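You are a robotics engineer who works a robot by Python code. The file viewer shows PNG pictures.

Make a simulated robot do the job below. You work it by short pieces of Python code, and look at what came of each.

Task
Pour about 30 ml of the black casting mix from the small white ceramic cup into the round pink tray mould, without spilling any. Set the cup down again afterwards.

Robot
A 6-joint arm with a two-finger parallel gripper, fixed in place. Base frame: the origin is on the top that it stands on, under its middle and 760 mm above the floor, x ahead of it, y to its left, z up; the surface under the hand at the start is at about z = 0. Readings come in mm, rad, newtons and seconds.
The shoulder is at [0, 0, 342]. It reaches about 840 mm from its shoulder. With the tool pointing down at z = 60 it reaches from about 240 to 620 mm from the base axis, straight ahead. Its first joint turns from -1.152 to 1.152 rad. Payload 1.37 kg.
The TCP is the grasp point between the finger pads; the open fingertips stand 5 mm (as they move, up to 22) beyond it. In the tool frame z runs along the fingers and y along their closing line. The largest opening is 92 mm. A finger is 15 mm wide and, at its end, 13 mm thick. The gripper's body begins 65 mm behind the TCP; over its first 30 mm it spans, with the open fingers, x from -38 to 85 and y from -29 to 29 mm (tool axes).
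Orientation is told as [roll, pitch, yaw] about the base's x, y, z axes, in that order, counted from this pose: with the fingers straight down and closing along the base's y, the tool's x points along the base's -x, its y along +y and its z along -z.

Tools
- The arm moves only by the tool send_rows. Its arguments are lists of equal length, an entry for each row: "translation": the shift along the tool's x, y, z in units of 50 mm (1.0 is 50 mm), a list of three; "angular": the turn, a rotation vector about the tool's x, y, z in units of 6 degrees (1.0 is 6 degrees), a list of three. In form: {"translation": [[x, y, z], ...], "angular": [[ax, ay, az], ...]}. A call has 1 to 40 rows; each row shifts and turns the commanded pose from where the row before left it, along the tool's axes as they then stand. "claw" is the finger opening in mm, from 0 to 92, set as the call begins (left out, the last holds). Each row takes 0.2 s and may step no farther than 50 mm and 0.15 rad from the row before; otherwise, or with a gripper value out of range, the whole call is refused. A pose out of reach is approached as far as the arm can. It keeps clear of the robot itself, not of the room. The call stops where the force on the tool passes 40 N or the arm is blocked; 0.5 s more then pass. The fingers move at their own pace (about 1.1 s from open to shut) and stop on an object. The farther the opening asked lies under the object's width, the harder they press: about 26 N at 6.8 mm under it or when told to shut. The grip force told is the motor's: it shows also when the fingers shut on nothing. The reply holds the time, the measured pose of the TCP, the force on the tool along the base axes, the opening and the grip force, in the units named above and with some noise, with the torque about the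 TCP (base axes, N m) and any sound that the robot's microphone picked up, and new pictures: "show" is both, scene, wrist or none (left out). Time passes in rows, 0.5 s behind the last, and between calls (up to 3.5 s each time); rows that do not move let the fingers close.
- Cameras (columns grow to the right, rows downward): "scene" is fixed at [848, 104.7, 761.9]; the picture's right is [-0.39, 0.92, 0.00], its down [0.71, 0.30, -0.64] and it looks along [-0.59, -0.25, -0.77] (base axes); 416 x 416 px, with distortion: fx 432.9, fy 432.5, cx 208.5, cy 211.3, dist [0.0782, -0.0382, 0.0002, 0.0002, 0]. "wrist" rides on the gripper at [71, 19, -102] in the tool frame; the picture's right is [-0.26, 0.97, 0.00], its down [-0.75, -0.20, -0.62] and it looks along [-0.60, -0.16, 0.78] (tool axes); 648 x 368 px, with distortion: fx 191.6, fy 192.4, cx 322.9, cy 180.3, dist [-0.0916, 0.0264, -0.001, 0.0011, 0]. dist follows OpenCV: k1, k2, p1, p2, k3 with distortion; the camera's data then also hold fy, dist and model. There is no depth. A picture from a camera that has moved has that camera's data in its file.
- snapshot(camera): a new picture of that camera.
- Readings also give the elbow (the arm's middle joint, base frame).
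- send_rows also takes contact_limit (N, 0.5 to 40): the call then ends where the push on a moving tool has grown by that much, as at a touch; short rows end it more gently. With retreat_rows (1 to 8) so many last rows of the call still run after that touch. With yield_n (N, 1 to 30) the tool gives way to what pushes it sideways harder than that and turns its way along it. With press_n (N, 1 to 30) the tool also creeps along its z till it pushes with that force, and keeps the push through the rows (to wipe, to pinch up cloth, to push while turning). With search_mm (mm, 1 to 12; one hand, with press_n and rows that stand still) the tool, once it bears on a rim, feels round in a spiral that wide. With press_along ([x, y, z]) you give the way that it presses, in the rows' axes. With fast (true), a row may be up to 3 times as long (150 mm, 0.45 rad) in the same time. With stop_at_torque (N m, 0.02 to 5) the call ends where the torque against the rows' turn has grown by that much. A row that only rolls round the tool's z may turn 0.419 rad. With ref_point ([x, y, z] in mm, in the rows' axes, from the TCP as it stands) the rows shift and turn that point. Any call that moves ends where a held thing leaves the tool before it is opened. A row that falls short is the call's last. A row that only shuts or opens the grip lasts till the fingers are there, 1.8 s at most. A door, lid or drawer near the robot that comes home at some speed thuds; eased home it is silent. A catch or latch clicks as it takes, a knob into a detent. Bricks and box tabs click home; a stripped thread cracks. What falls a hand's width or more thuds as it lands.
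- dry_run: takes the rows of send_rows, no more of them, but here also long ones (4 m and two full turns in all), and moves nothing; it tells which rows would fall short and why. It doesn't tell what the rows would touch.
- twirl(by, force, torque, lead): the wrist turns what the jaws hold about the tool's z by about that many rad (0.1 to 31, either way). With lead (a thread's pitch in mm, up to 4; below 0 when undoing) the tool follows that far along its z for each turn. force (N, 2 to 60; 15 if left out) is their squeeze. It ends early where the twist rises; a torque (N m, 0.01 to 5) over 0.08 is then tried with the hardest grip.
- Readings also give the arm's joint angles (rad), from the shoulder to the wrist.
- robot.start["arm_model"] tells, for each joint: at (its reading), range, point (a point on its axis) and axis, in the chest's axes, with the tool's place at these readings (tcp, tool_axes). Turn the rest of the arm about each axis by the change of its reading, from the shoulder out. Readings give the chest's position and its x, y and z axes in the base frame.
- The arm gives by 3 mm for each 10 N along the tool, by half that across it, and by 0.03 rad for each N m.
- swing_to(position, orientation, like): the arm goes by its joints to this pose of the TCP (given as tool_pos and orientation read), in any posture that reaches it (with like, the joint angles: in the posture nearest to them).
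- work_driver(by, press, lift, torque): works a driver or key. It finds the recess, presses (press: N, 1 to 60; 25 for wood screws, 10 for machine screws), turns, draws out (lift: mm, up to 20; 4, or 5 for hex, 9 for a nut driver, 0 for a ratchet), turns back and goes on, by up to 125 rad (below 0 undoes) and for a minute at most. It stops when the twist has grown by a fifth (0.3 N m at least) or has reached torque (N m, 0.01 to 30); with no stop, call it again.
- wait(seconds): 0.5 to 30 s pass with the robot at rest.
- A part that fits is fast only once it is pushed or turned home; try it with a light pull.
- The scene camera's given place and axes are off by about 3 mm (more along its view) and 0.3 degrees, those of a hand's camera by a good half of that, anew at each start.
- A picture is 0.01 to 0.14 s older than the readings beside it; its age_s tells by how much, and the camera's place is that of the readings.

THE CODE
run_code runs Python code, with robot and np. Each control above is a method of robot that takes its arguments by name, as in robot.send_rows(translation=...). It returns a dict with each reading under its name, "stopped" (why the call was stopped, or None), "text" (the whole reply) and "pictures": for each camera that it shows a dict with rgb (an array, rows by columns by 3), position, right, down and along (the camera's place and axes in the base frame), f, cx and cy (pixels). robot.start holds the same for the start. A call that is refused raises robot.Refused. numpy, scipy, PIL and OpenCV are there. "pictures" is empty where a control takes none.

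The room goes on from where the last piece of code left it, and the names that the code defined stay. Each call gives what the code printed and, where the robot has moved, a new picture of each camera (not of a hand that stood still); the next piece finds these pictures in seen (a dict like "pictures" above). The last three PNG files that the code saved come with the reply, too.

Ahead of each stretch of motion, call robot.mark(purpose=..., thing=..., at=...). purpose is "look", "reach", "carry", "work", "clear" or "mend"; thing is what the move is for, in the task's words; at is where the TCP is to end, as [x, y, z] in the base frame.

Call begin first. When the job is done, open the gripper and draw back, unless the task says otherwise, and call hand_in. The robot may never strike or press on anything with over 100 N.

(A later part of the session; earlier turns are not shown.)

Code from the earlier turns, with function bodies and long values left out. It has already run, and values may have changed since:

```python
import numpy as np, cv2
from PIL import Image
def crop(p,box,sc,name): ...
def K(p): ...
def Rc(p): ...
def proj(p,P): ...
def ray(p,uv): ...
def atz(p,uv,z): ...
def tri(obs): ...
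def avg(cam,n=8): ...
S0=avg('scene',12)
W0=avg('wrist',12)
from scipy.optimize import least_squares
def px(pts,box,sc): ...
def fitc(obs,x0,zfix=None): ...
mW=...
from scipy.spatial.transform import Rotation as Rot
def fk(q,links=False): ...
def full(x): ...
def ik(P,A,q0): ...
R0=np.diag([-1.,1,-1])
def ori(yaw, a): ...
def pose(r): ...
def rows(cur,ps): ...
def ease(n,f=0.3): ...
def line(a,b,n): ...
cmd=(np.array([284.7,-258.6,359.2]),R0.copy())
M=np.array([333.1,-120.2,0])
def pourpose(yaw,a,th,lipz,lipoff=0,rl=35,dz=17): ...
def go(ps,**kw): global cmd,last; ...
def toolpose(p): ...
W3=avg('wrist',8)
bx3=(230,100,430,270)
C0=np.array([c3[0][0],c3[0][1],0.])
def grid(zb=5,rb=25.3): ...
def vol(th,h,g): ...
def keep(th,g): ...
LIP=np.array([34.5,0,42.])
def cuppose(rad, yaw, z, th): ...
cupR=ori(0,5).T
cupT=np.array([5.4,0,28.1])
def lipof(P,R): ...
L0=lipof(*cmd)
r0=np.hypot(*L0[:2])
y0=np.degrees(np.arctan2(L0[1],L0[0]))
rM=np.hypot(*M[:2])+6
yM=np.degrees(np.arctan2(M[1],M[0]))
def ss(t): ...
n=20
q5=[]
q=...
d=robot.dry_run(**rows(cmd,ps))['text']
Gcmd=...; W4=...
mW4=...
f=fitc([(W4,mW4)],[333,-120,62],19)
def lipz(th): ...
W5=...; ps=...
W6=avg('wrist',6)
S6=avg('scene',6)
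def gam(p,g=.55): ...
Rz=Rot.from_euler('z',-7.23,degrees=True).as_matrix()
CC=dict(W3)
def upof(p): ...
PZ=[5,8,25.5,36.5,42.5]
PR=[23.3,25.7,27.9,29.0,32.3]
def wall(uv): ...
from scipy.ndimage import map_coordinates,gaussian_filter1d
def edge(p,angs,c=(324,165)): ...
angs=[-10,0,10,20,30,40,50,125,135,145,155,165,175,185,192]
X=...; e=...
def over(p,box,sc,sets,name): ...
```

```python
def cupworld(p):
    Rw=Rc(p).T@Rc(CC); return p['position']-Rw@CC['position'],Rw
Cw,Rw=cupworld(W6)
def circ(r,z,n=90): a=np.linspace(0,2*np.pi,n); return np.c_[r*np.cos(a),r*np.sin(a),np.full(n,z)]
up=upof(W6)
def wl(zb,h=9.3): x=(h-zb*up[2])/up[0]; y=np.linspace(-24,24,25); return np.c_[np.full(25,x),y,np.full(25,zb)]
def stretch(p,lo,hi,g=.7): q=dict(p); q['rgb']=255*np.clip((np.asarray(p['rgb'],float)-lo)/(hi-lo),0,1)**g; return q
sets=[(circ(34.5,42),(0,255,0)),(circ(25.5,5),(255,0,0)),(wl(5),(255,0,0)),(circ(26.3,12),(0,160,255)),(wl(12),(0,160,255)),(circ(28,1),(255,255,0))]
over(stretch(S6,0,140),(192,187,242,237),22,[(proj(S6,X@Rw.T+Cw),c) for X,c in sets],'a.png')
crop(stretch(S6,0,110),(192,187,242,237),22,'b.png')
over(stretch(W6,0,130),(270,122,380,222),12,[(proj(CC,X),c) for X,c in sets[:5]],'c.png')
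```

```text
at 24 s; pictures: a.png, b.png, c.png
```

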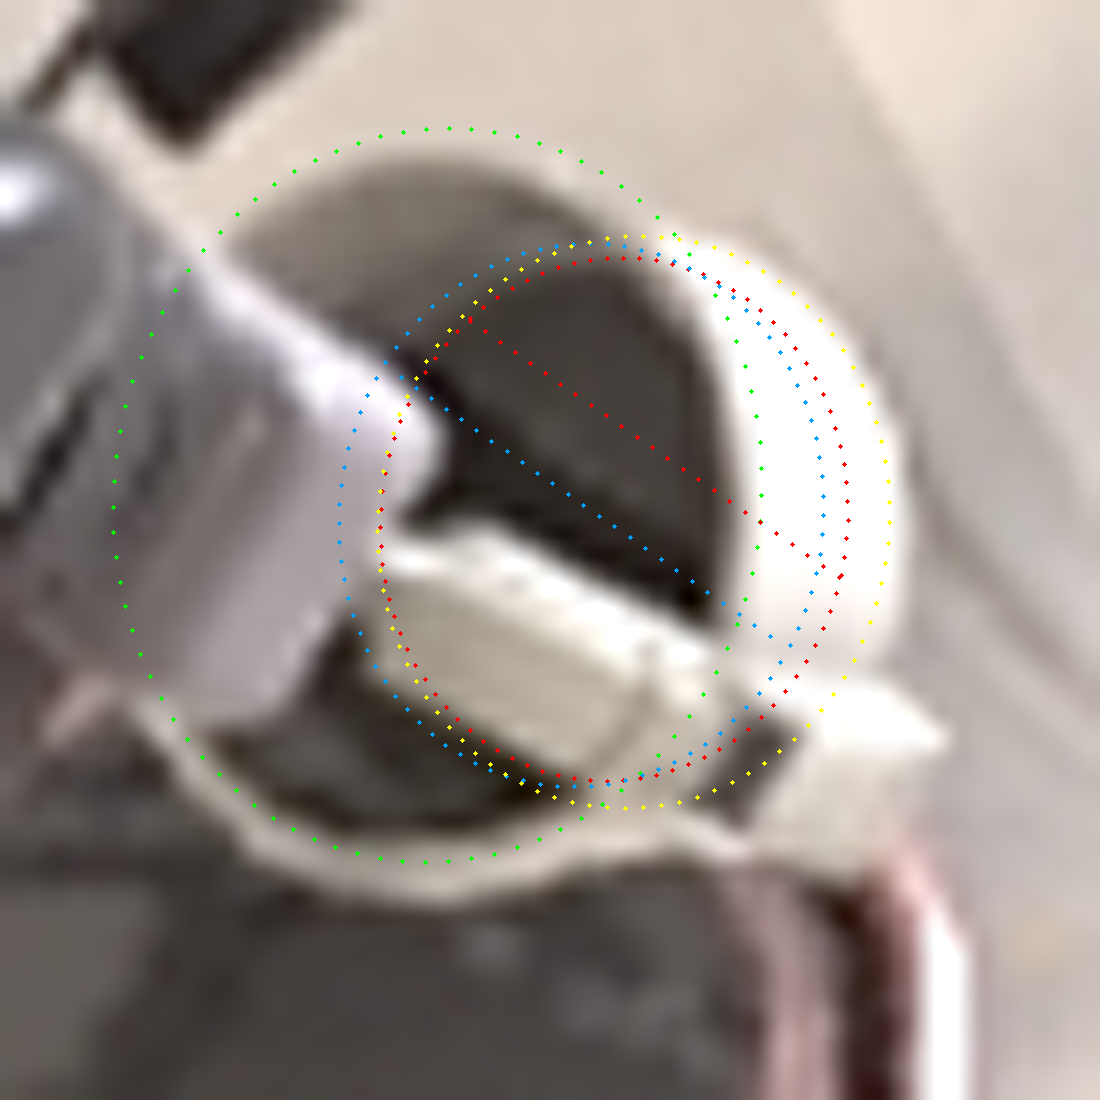

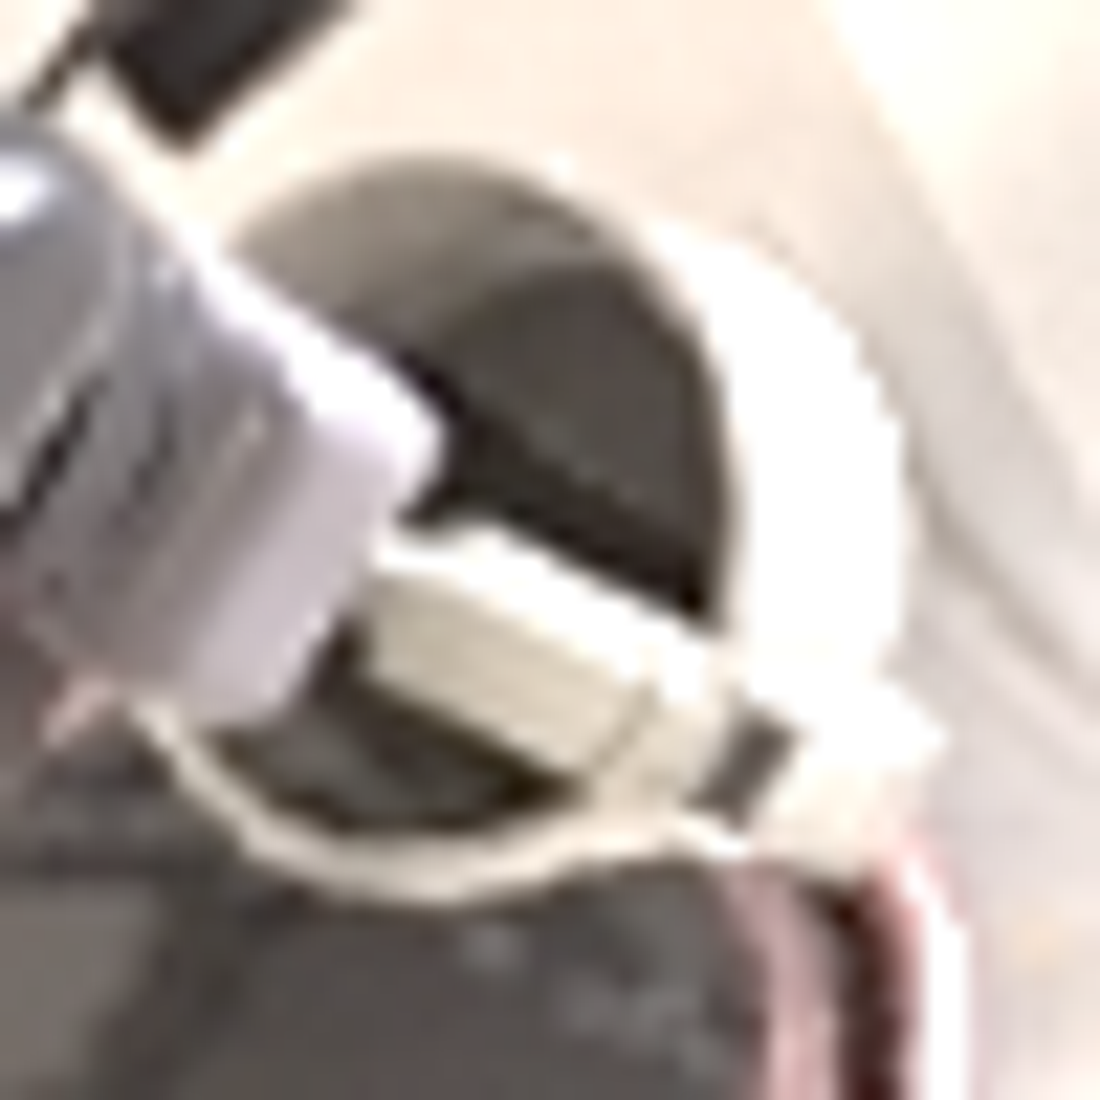

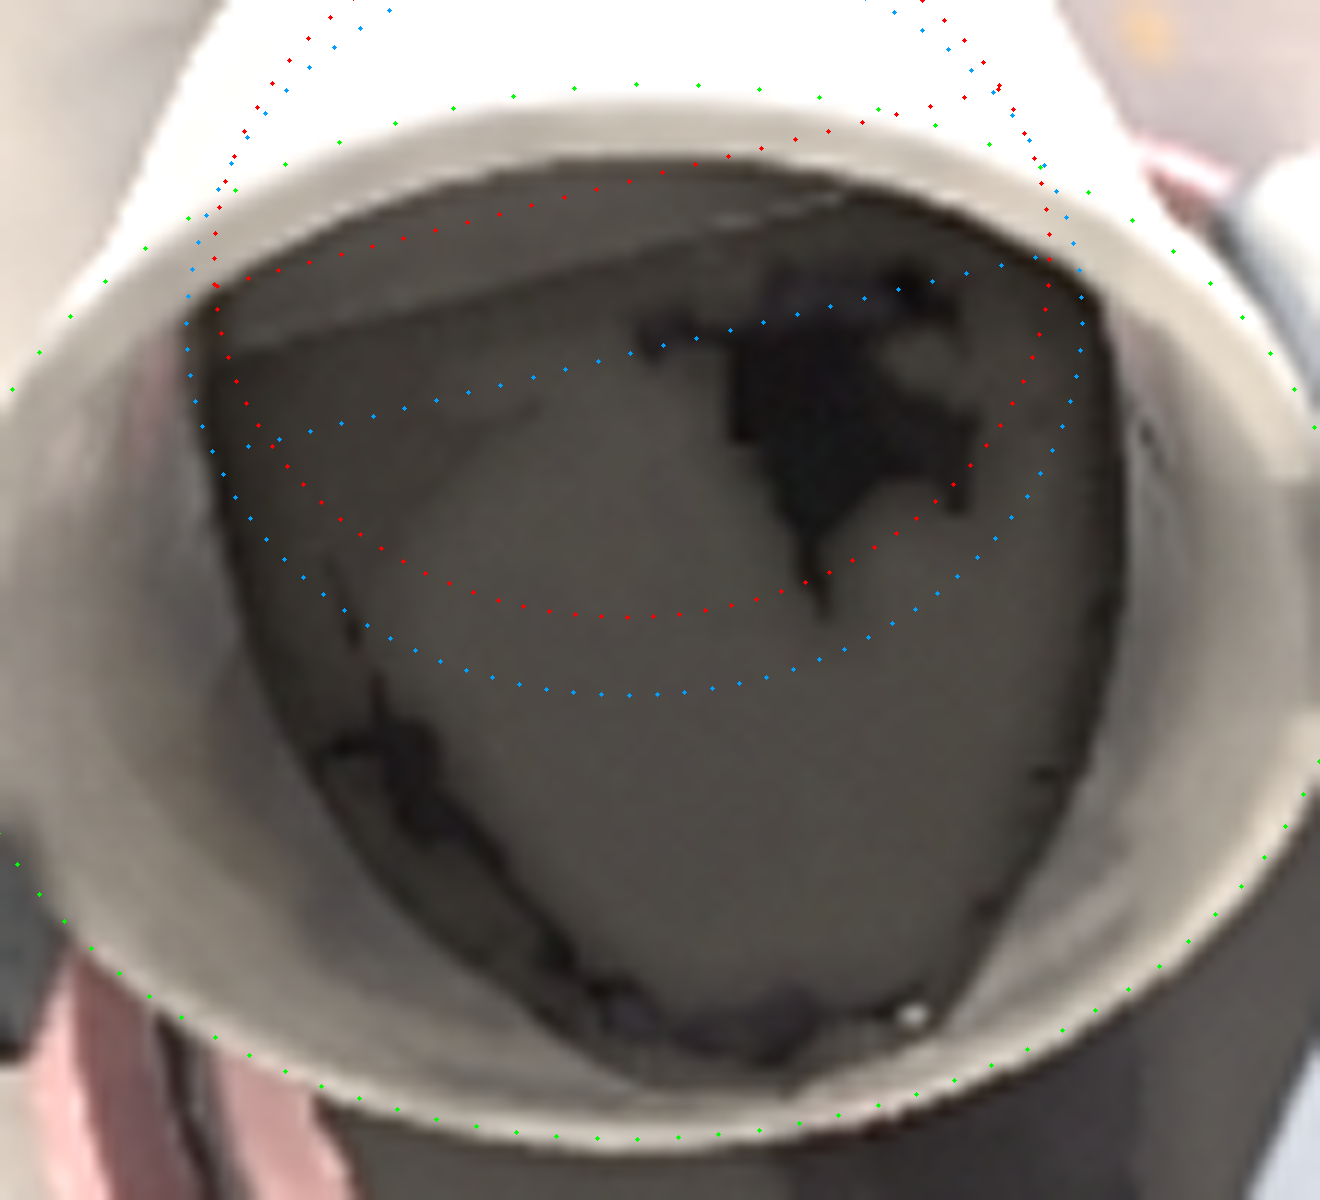

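```python
for zb in (5.5,6.5,7.5):
    g=grid(zb);V0=vol(0,25.5,g)
    print(zb,round(V0,1),[(th,float(round(V0-vol(th,42.5*np.cos(np.radians(th))-32.3*np.sin(np.radians(th))+1.7,g),1))) for th in (44.6,54,56,57.6,59,61)])
ths=45+13*ease(11)
ps=[cuppose(rM,yM,lipz(t),t) for t in ths]
robot.mark(purpose='work',thing='pour black casting mix into the round pink tray mould',at=ps[-1][0].round(1).tolist())
r=go(ps,show='wrist'); W7=r['pictures']['wrist']
crop(gam(W7),bx3,7,'a.png')
```

```text
5.5 44.0 [(44.6, 20.9), (54, 30.8), (56, 32.5), (57.6, 33.7), (59, 34.8), (61, 36.1)]
6.5 41.8 [(44.6, 20.1), (54, 29.5), (56, 31.0), (57.6, 32.2), (59, 33.2), (61, 34.4)]
7.5 39.5 [(44.6, 19.3), (54, 28.1), (56, 29.6), (57.6, 30.6), (59, 31.5), (61, 32.7)]
time_s: 26.5
tool_pos: [311.7, -112.3, 66.7]
orientation: [-0.003, 0.92, -0.353]
ft_force: [0.2, 0.4, -1.3]
torque: [0.0, -0.01, -0.01]
finger_gap: 68.3
grip_force: 24.2
joint angles: [0.347, 1.232, 0.0, 1.51, 0.0, 1.319, 0.003]
 stopped None | cmd [ 312.21 -112.66   65.6 ] [-0.0, 0.925, -0.3463]
at 27 s; pictures: scene, wrist, a.png
```

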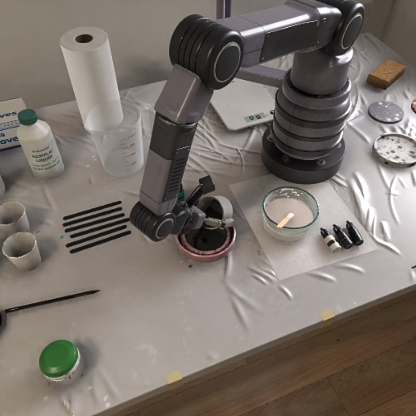

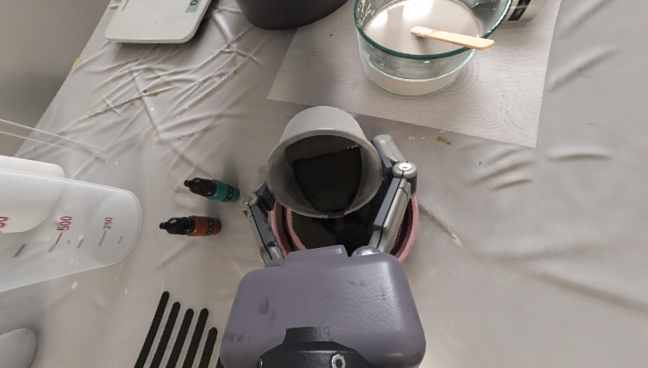

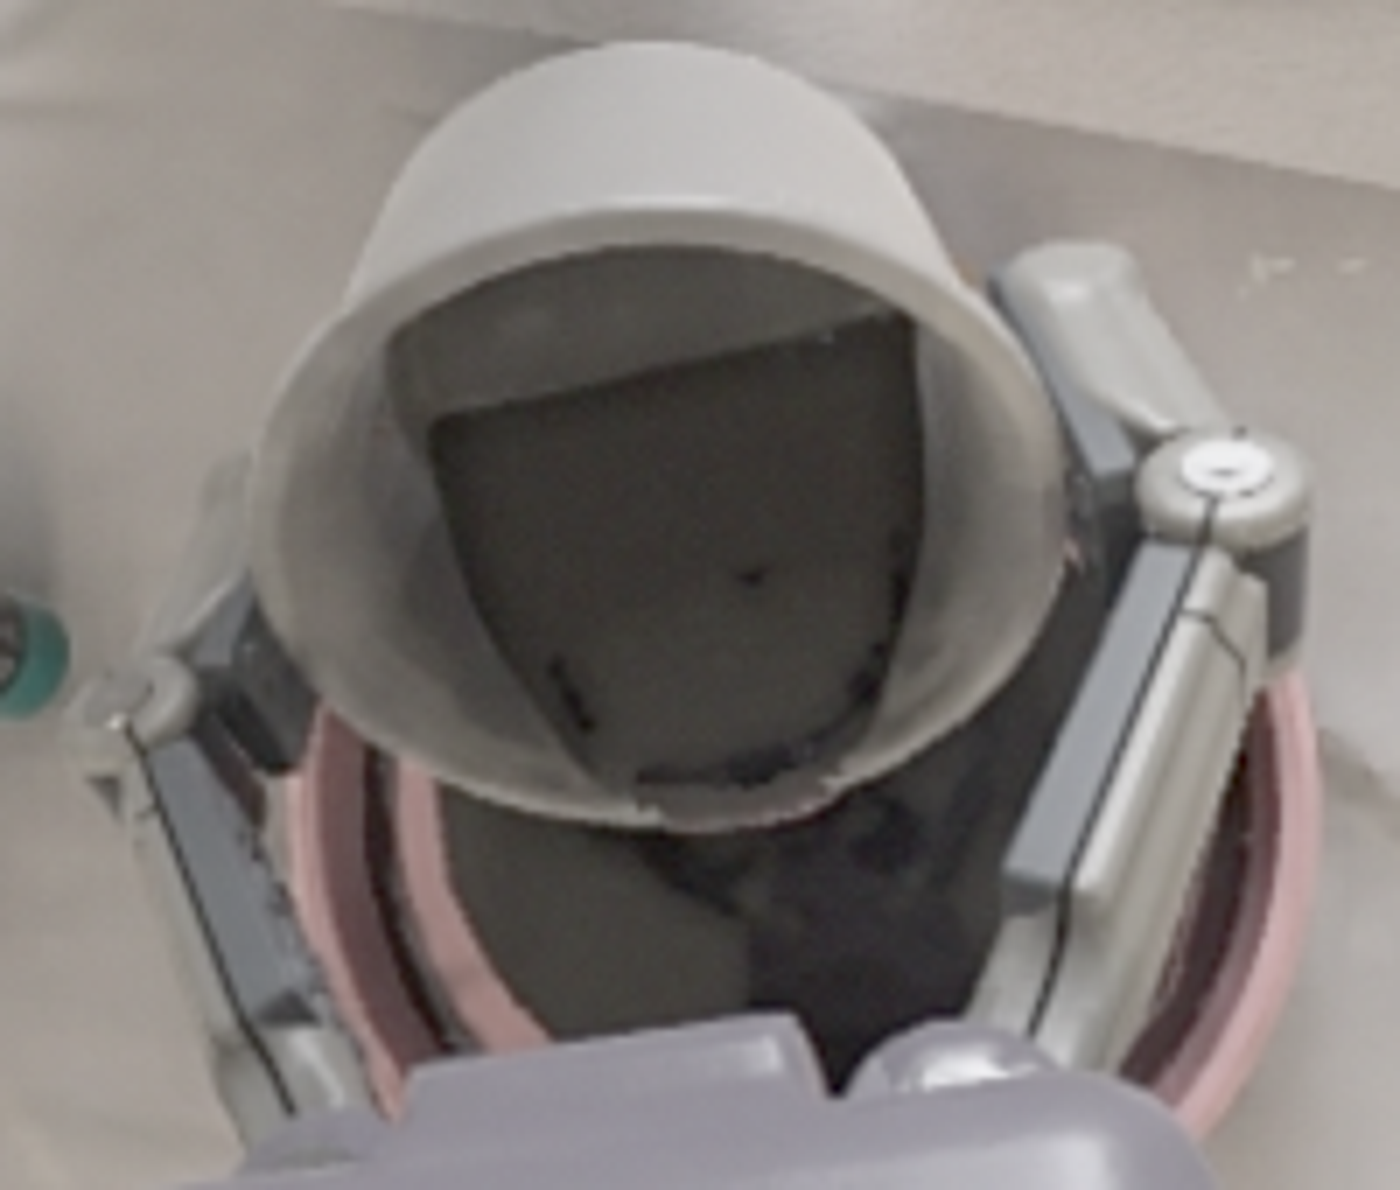

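```python
W8=avg('wrist',6); S8=avg('scene',4)
angs=[0,10,20,30,40,50,125,135,145,155,165]
for nm,p in [('58a',W7),('58b',W8)]:
    e=edge(p,angs);X=wall(e);up=upof(p);th=np.degrees(np.arctan2(-up[0],up[2]));H=X@up
    print(nm,round(th,2),H,'med',np.median(H),'lip',42.5*up[2]+32.3*up[0],'out',[round(vol(0,25.5,grid(zb))-vol(th,np.median(H),grid(zb)),1) for zb in (5.5,6.5,7.5)])
h=np.median(H)
sets=[(circ(34.5,42),(0,255,0)),(circ(25.5,5),(255,0,0)),(wl(5,h),(255,0,0)),(wl(8,h),(0,160,255))]
over(stretch(W8,0,130),(270,122,380,222),12,[(proj(CC,X),c) for X,c in sets]+[(e,(255,255,0))],'c.png')
crop(gam(S8),(160,185,250,275),12,'b.png')
```

```text
58a 57.46 [ 1.55  1.27  0.94  0.22  0.1  -1.34  5.15  0.57  1.02  1.3   1.82] med 1.0212313807775766 lip -4.369937651926662 out [np.float64(26.8), np.float64(25.5), np.float64(24.2)]
58b 57.45 [-0.8  -1.13 -1.77 -1.91  1.46 -2.19 -2.05 -1.86 -1.48 -1.18 -0.97] med -1.4781860267716225 lip -4.360941349183079 out [np.float64(31.6), np.float64(30.1), np.float64(28.6)]
at 29 s; pictures: c.png, b.png
```

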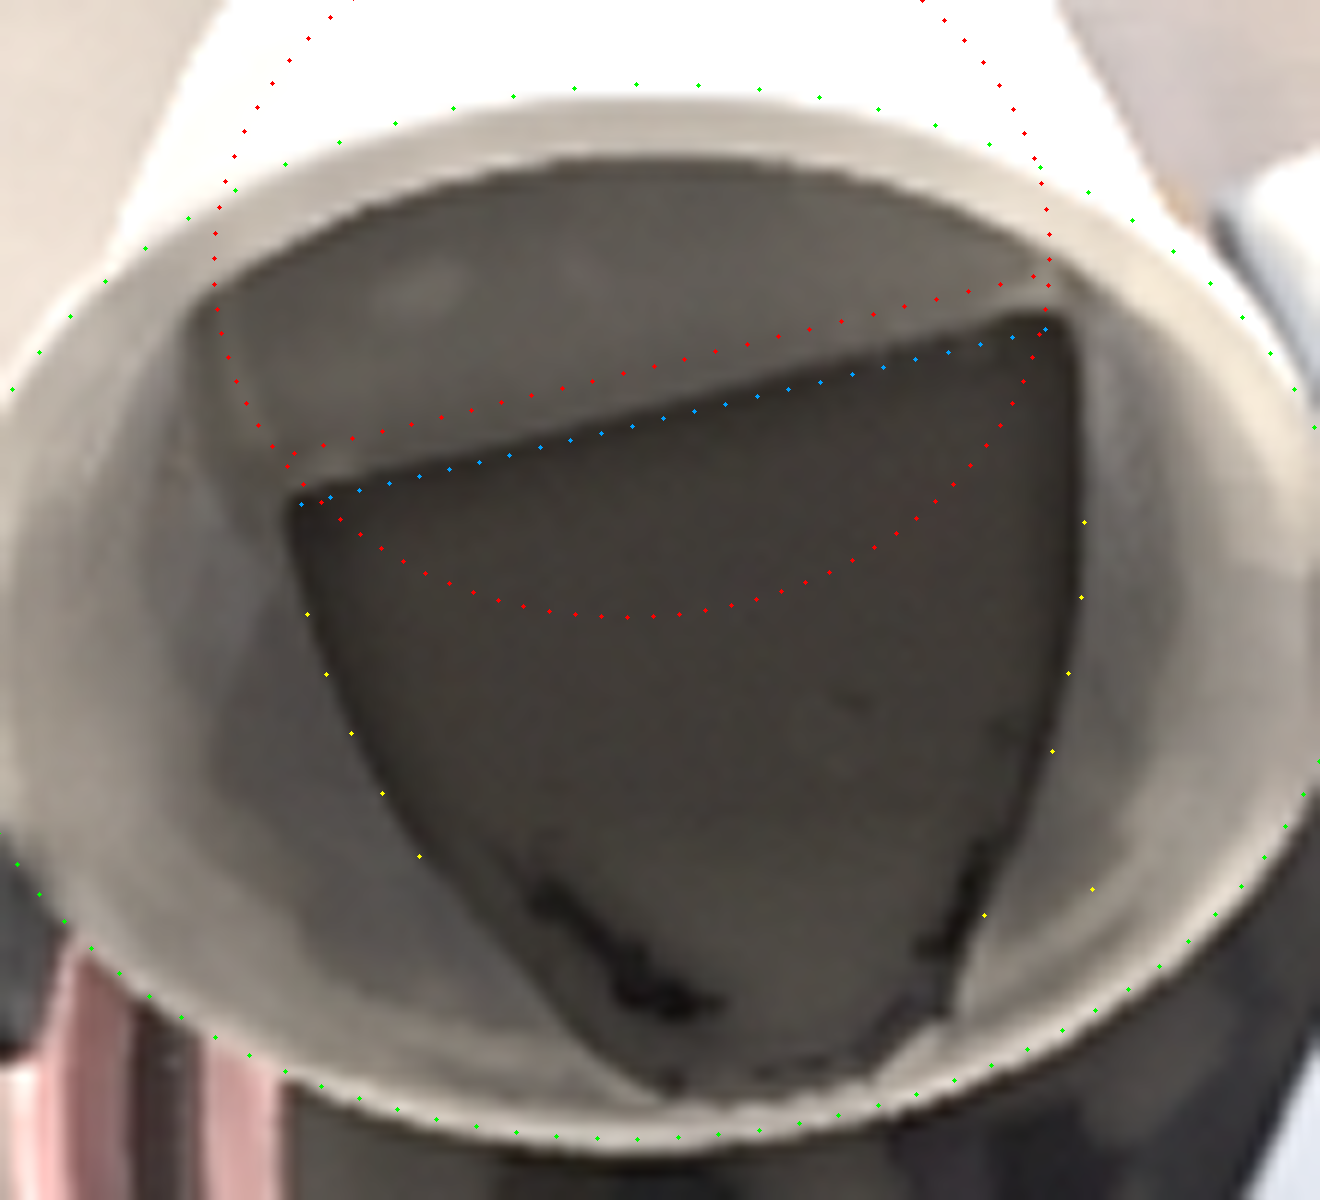

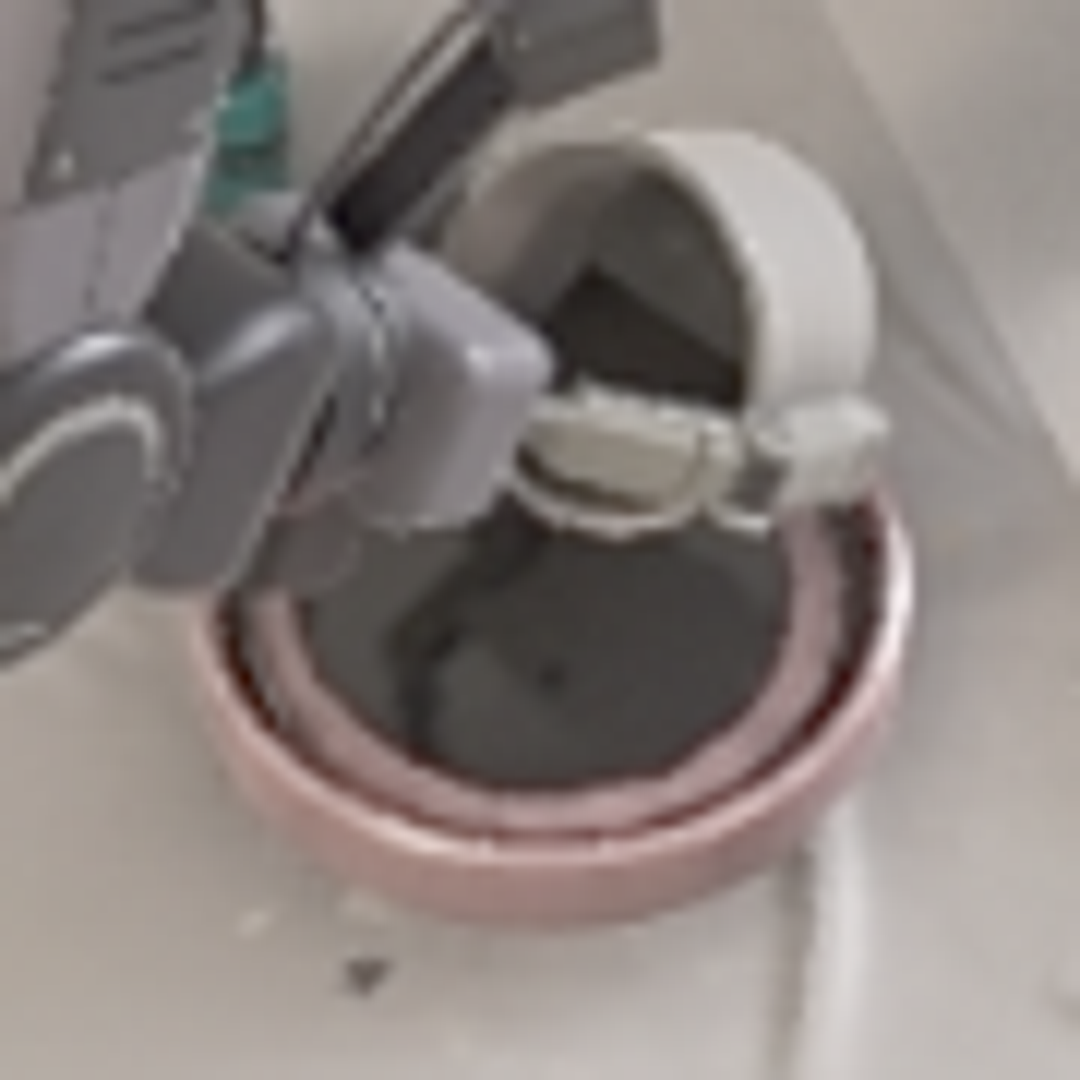

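```python
ps=[cuppose(rM,yM,lipz(t),t) for t in 58+2.7*ease(4)]
robot.mark(purpose='work',thing='pour black casting mix into the round pink tray mould',at=ps[-1][0].round(1).tolist())
r=go(ps)
```

```text
time_s: 29.6
tool_pos: [312.8, -111.7, 66.4]
orientation: [-0.001, 0.968, -0.352]
ft_force: [-0.5, -0.2, -1.0]
torque: [0.0, 0.02, -0.03]
finger_gap: 68.3
grip_force: 24.2
joint angles: [0.347, 1.262, 0.0, 1.466, 0.0, 1.381, 0.002]
 stopped None | cmd [ 313.11 -112.99   65.91] [0.0, 0.9721, -0.3463]
at 30 s; pictures: scene, wrist
```

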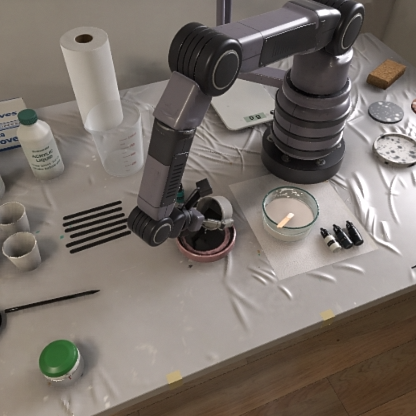

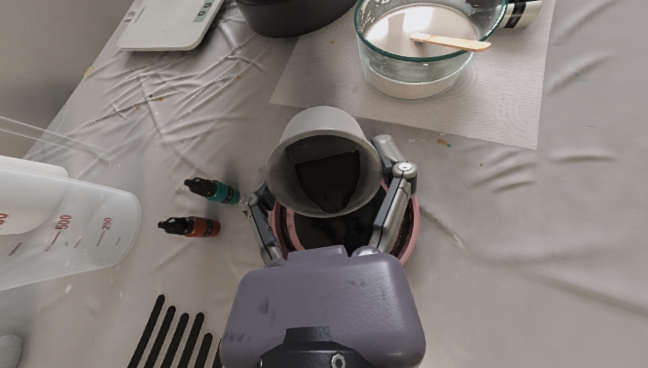

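```python
W9=avg('wrist',6)
angs=[0,10,20,30,50,125,135,145,155,165]
e=edge(W9,angs);X=wall(e);up=upof(W9);th=np.degrees(np.arctan2(-up[0],up[2]));H=X@up
print(round(th,2),H,'med',np.median(H),'lip',42.5*up[2]+32.3*up[0],'out',[round(vol(0,25.5,grid(zb))-vol(th,np.median(H),grid(zb)),1) for zb in (6.5,7.5)])
h=np.median(H)
over(stretch(W9,0,130),(270,122,380,222),10,[(proj(CC,wl(7.5,h)),(0,160,255)),(e,(255,255,0))],'c.png')
```

```text
60.18 [-3.57 -3.75 -4.35 -4.99 -5.42  3.25 -4.69 -4.33 -4.07 -3.28] med -4.198048266914445 lip -6.890753957862646 out [np.float64(32.4), np.float64(30.8)]
at 31 s; pictures: c.png
```

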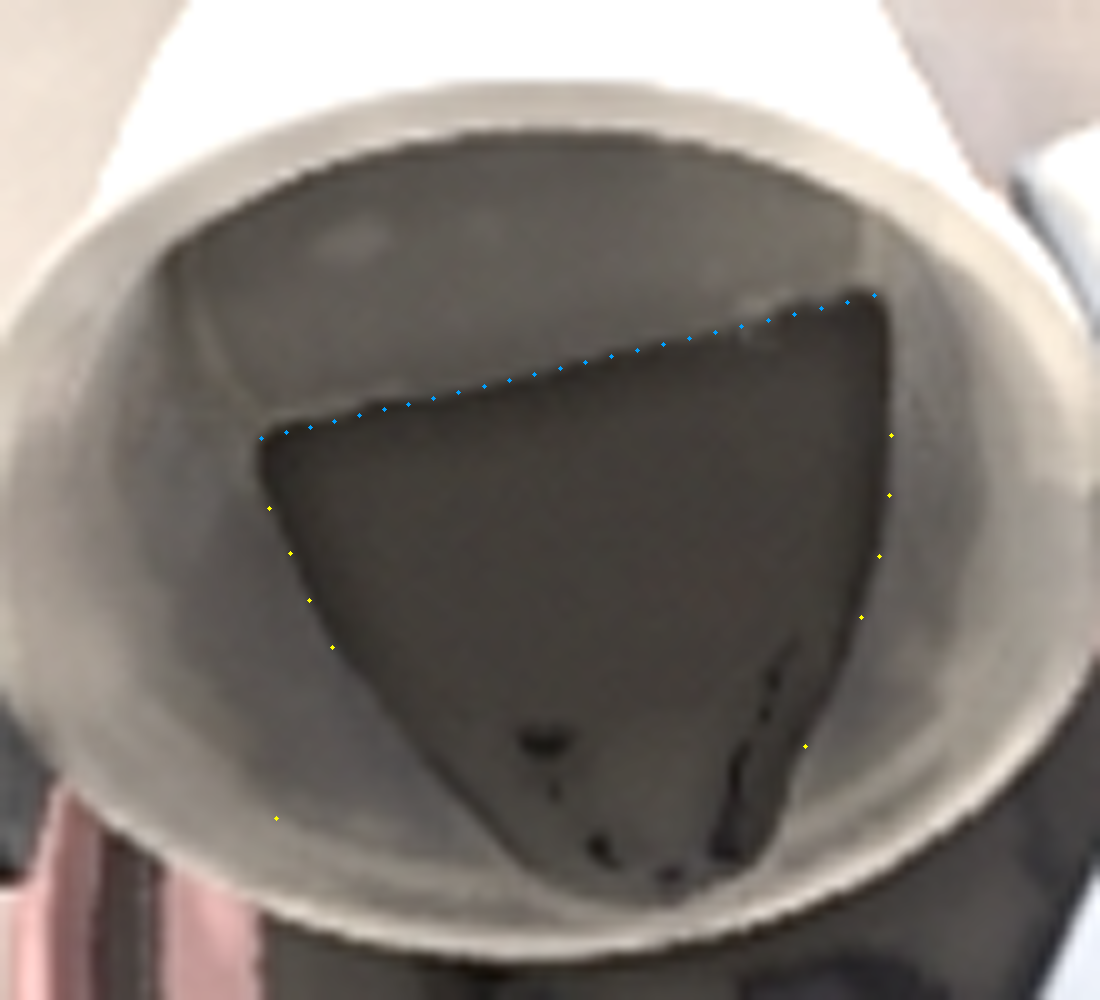

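```python
ps=[cuppose(rM,yM,lipz(t),t) for t in 60.7-40.7*ease(10)]
robot.mark(purpose='work',thing='small white ceramic cup: tip back to end the pour',at=ps[-1][0].round(1).tolist())
r=go(ps)
if not r['stopped']:
    n=20; ps=[]; zE=L0[2]+5
    for i in range(n-1,-1,-1):
        t=i/n; s=ss((t-.1)/.9)
        ps.append(cuppose(r0+(rM-r0)*s,y0+(yM-y0)*s,zE+(92-zE)*ss(t/.38)-20*ss((t-.65)/.35),20*ss((t-.52)/.48)))
    robot.mark(purpose='carry',thing='small white ceramic cup',at=Gcmd[0].round(1).tolist())
    r=go(ps)
    if not r['stopped']:
        r=go([(cmd[0]-[0,0,d],cmd[1]) for d in (2,3.8,5.2,6.3)],contact_limit=3)
W10=avg('wrist',6)
P,R=toolpose(W10); print(P,np.round(Rot.from_matrix(R@R0.T).as_euler('xyz',degrees=True),2))
crop(W10,bx3,7,'b.png')
```

```text
time_s: 33.6
tool_pos: [306.0, -110.7, 71.7]
orientation: [-0.003, 0.265, -0.349]
ft_force: [0.3, 0.7, -1.6]
torque: [0.02, -0.02, -0.01]
finger_gap: 68.3
grip_force: 23.9
joint angles: [0.347, 0.925, 0.0, 2.068, -0.005, 0.412, 0.009]
 stopped None | cmd [ 306.48 -110.6    70.08] [-0.0, 0.2618, -0.3463]
time_s: 38.3
tool_pos: [597.7, -75.0, 32.9]
orientation: [-0.001, -0.088, -0.131]
ft_force: [-0.2, -0.3, -1.4]
torque: [0.0, -0.02, -0.03]
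finger_gap: 68.3
grip_force: 24.5
joint angles: [0.127, 1.342, 0.0, 0.967, 0.0, 0.744, 0.005]
 stopped None | cmd [598.79 -76.85  33.  ] [0.0, -0.0873, -0.1276]
time_s: 39.5
tool_pos: [599.2, -76.9, 29.1]
orientation: [-0.001, -0.088, -0.131]
ft_force: [0.7, -0.4, 0.0]
torque: [0.01, 0.04, -0.06]
finger_gap: 68.3
grip_force: 25.1
joint angles: [0.127, 1.356, 0.0, 0.951, 0.0, 0.744, 0.005]
 stopped None | cmd [598.79 -76.85  26.7 ] [0.0, -0.0873, -0.1276]
[598.85 -76.72  29.27] [ 0.05 -5.15 -7.62]
at 40 s; pictures: scene, wrist, b.png
```

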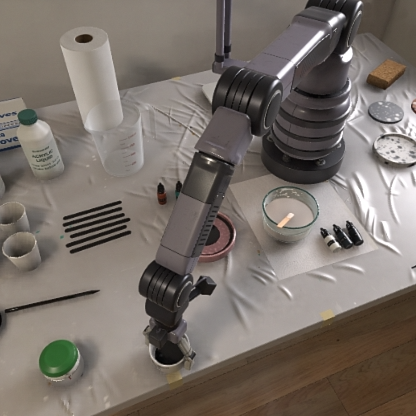

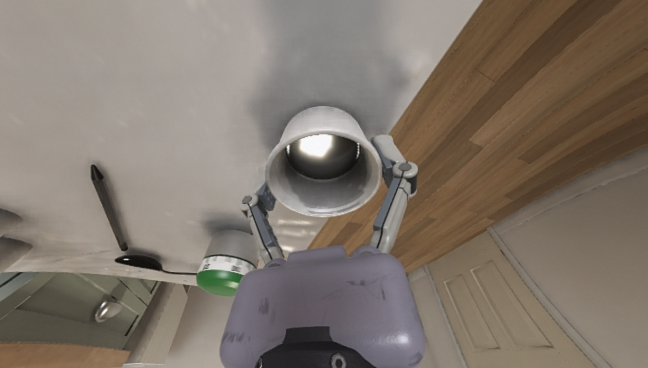

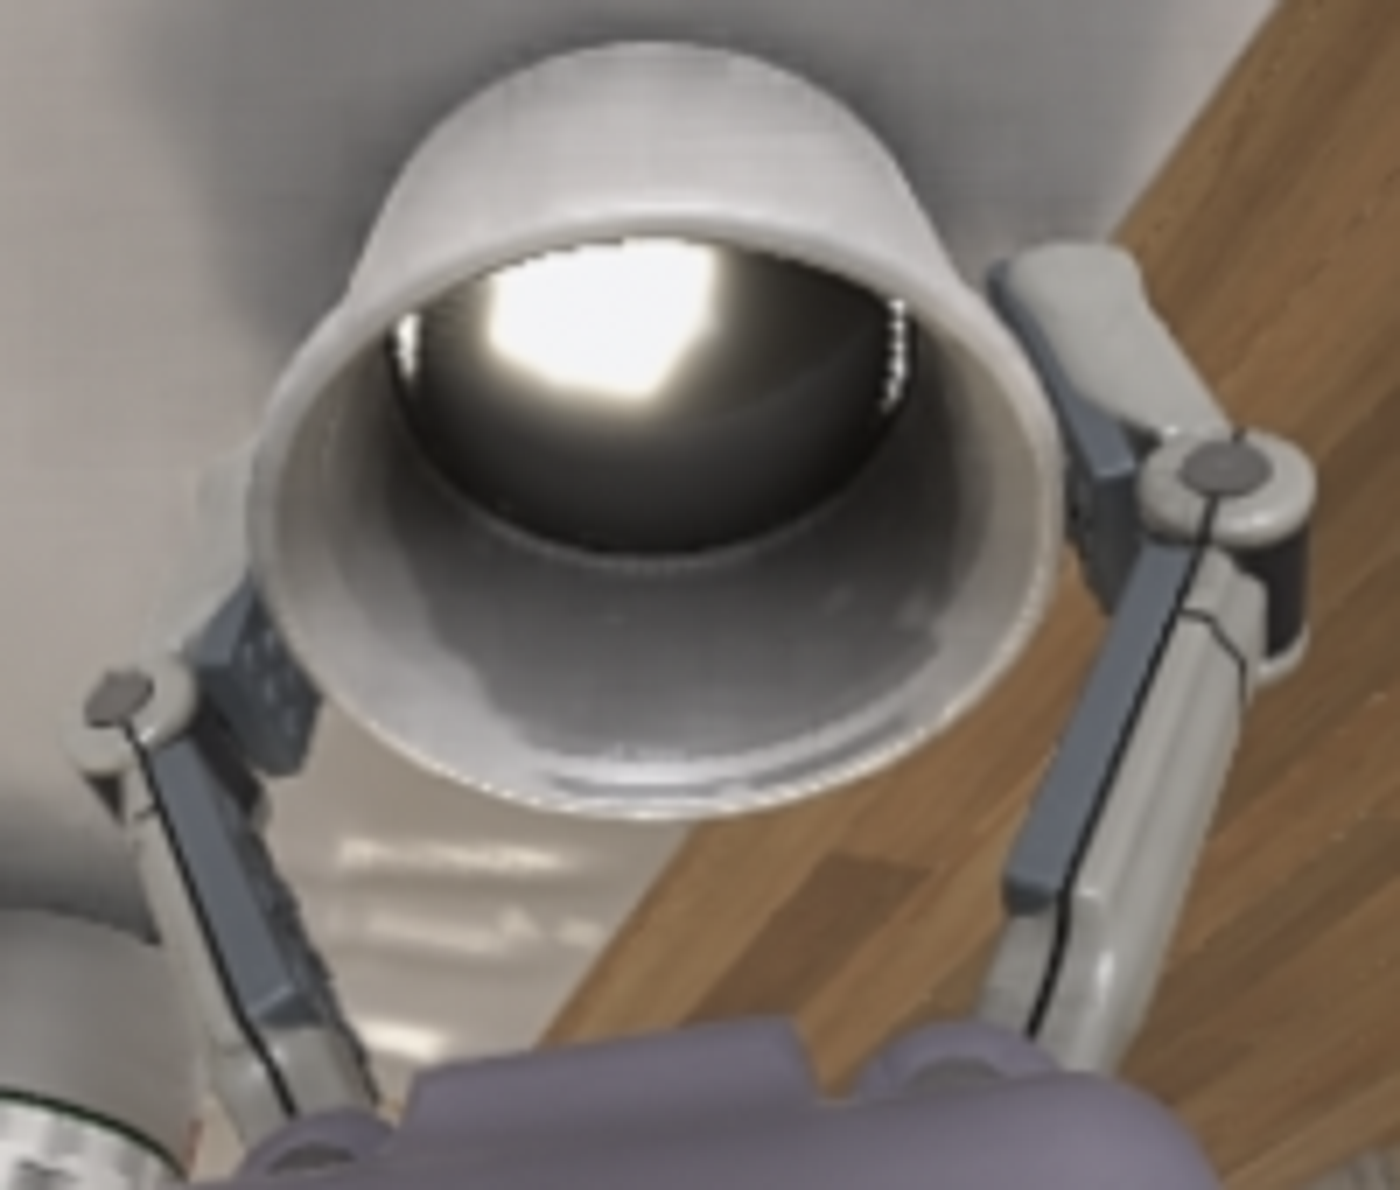

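```python
a1=px([(387,340),(402,410),(445,478),(520,530),(640,555),(760,533),(845,480),(900,405),(916,335)],bx3,7)
a0=px([(351,415),(372,497),(435,577),(540,638),(655,657),(770,636),(870,578),(937,497),(958,415)],bx3,7)
X1=wall(a1);X0=wall(a0);print(X0[:,2],X1[:,2])
def rz(uv):
    r=least_squares(lambda x:np.linalg.norm(atz(CC,uv,x[1])[:,:2],axis=1)-x[0],[27,15]); return r.x
(ra,za),(rb,zb_)=rz(a0),rz(a1); print(ra,za,rb,zb_,'poured',np.pi*(za-zb_)*(ra*ra+ra*rb+rb*rb)/3000)
```

```text
[26.6  24.9  24.64 25.2  25.6  25.54 25.38 26.04 27.2 ] [37.28 11.94 11.96 11.76 11.4  11.38 11.6  12.42 14.08]
28.13387717778517 25.097617836200783 26.800278116252752 10.754377950019608 poured 34.00222621166792
at 40 s; pictures: none, as the robot has not moved
```

```python
P0,Rr=cmd; end=np.array([545,-150,190.]); mid=P0-Rr[:,2]*150
ps=[cmd]*3
for s in ease(10):
    ps.append(((1-s)**3*P0+3*(1-s)**2*s*(P0-Rr[:,2]*80)+3*(1-s)*s*s*(P0-Rr[:,2]*130)+s**3*end,Rot.from_euler('z',-8*s**3,degrees=True).as_matrix()@Rr))
robot.mark(purpose='clear',thing='small white ceramic cup',at=end.tolist())
go(ps,claw=92)
S11=avg('scene',6);W11=avg('wrist',4)
crop(S11,(110,170,290,400),6,'a.png')
crop(S0,(110,170,290,400),6,'b.png')
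crop(W11,(160,0,560,260),3.5,'c.png')
```

```text
time_s: 43.4
tool_pos: [541.6, -148.3, 191.1]
orientation: [0.001, -0.092, -0.261]
ft_force: [0.1, -0.4, 0.5]
torque: [0.01, 0.0, 0.06]
finger_gap: 92.3
grip_force: 0.0
joint angles: [0.267, 0.92, 0.0, 1.319, 0.002, 0.81, -0.007]
 stopped None | cmd [ 545. -150.  190.] [0.0, -0.0873, -0.2673]
at 43 s; pictures: scene, wrist, a.png, b.png, c.png
```

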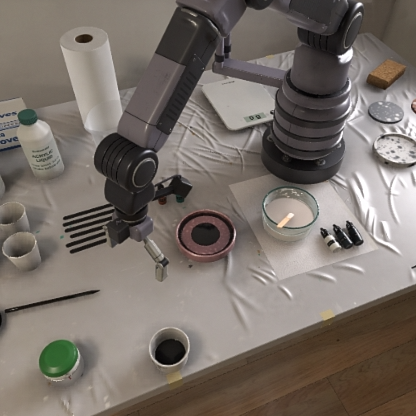

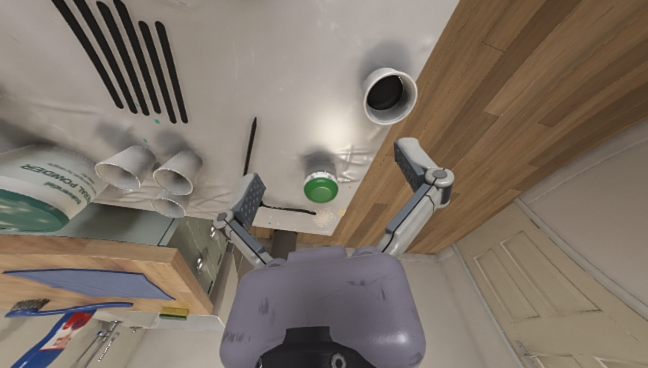

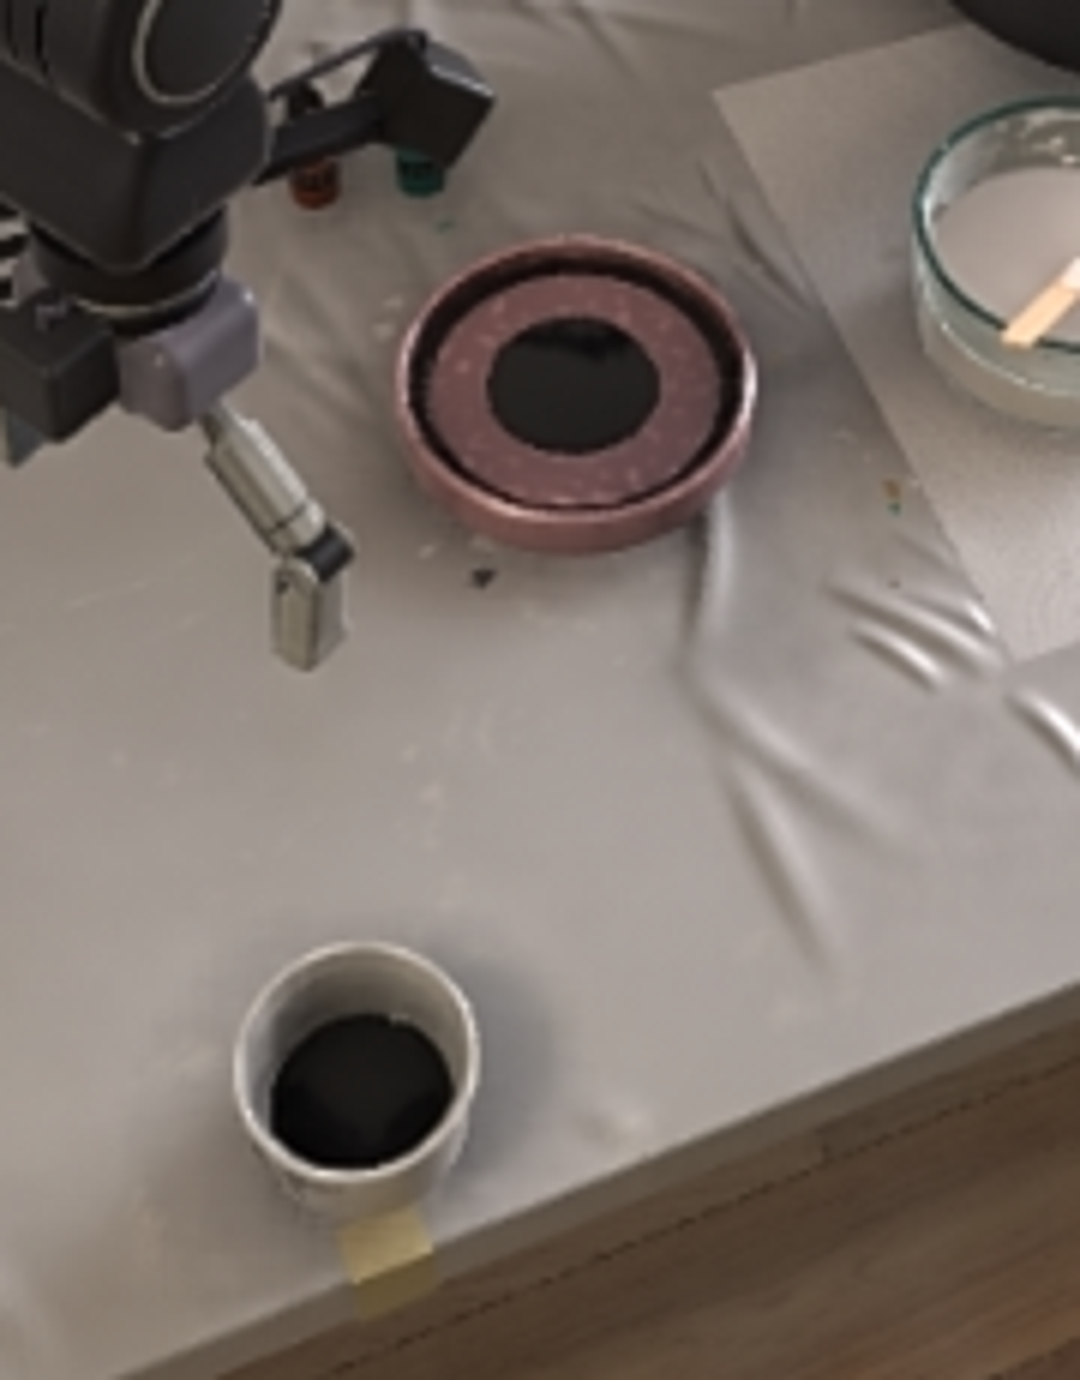

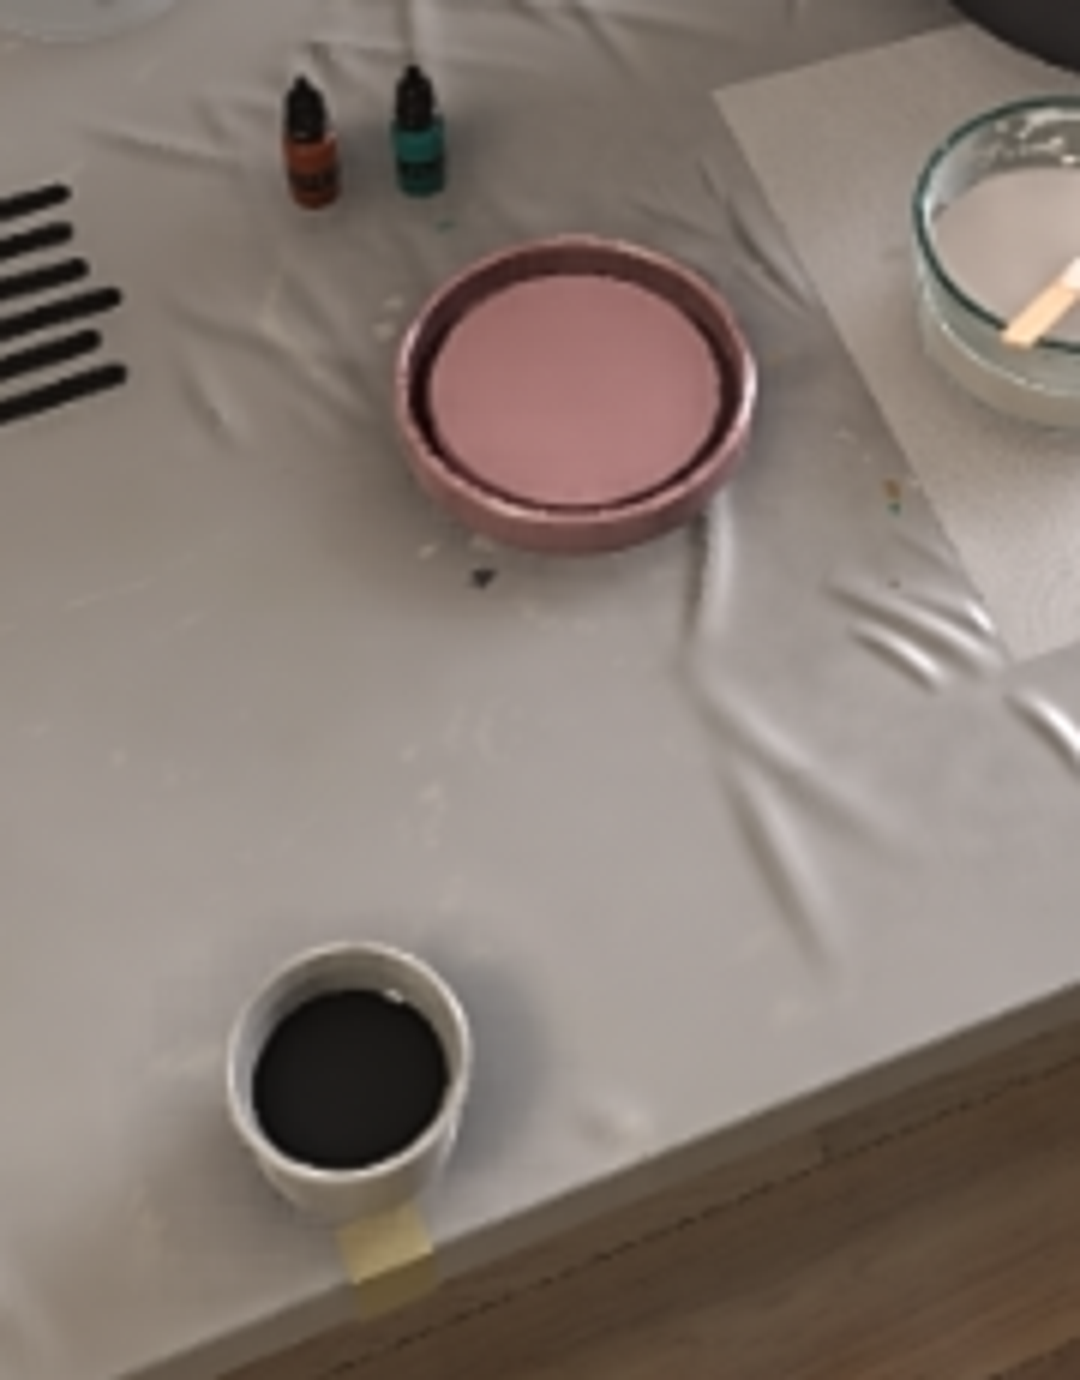

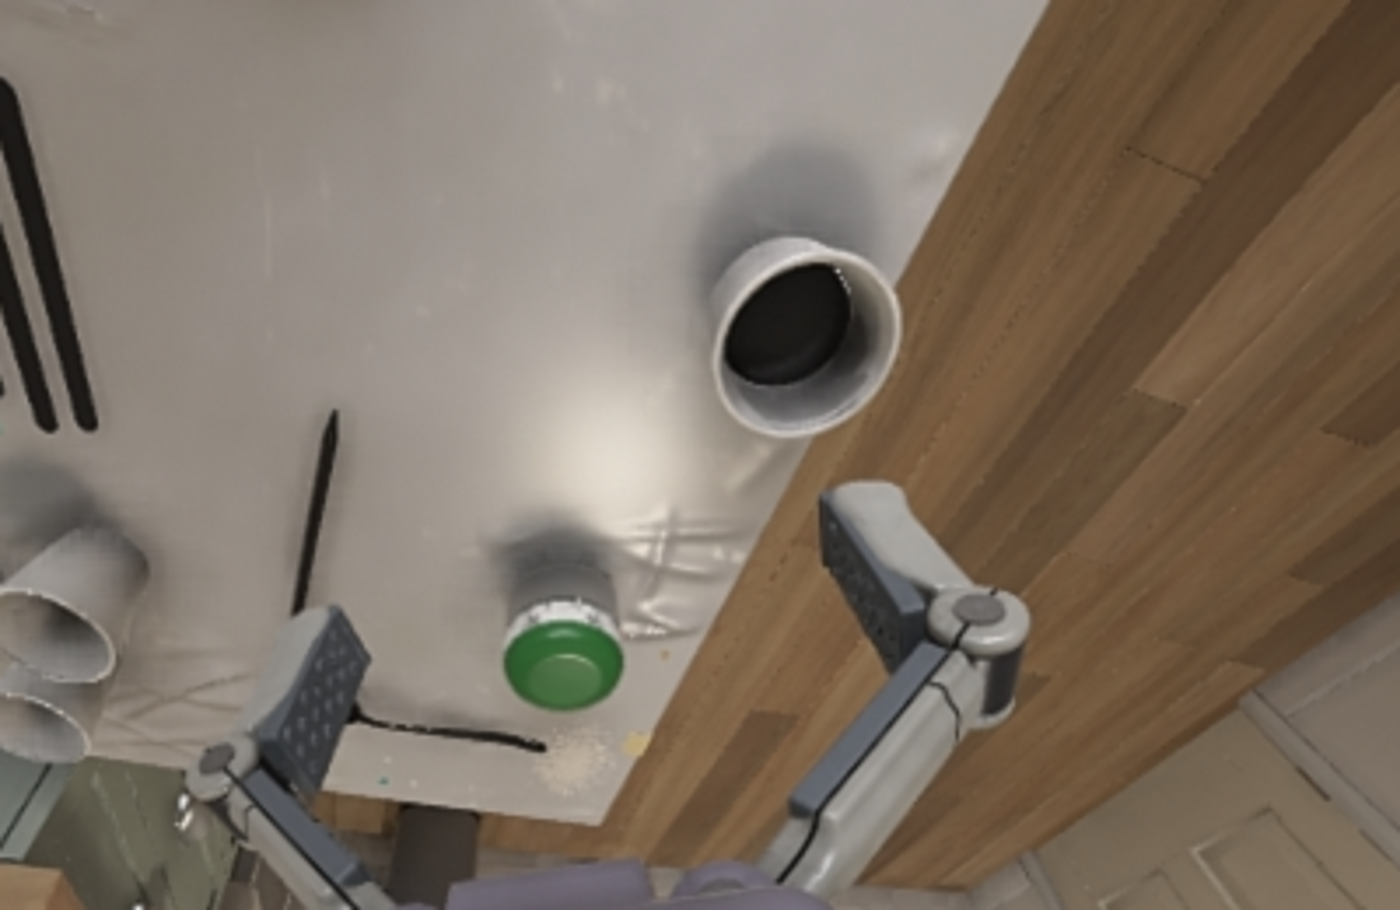

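Request:
hand_in()

```text
Handed in.
```

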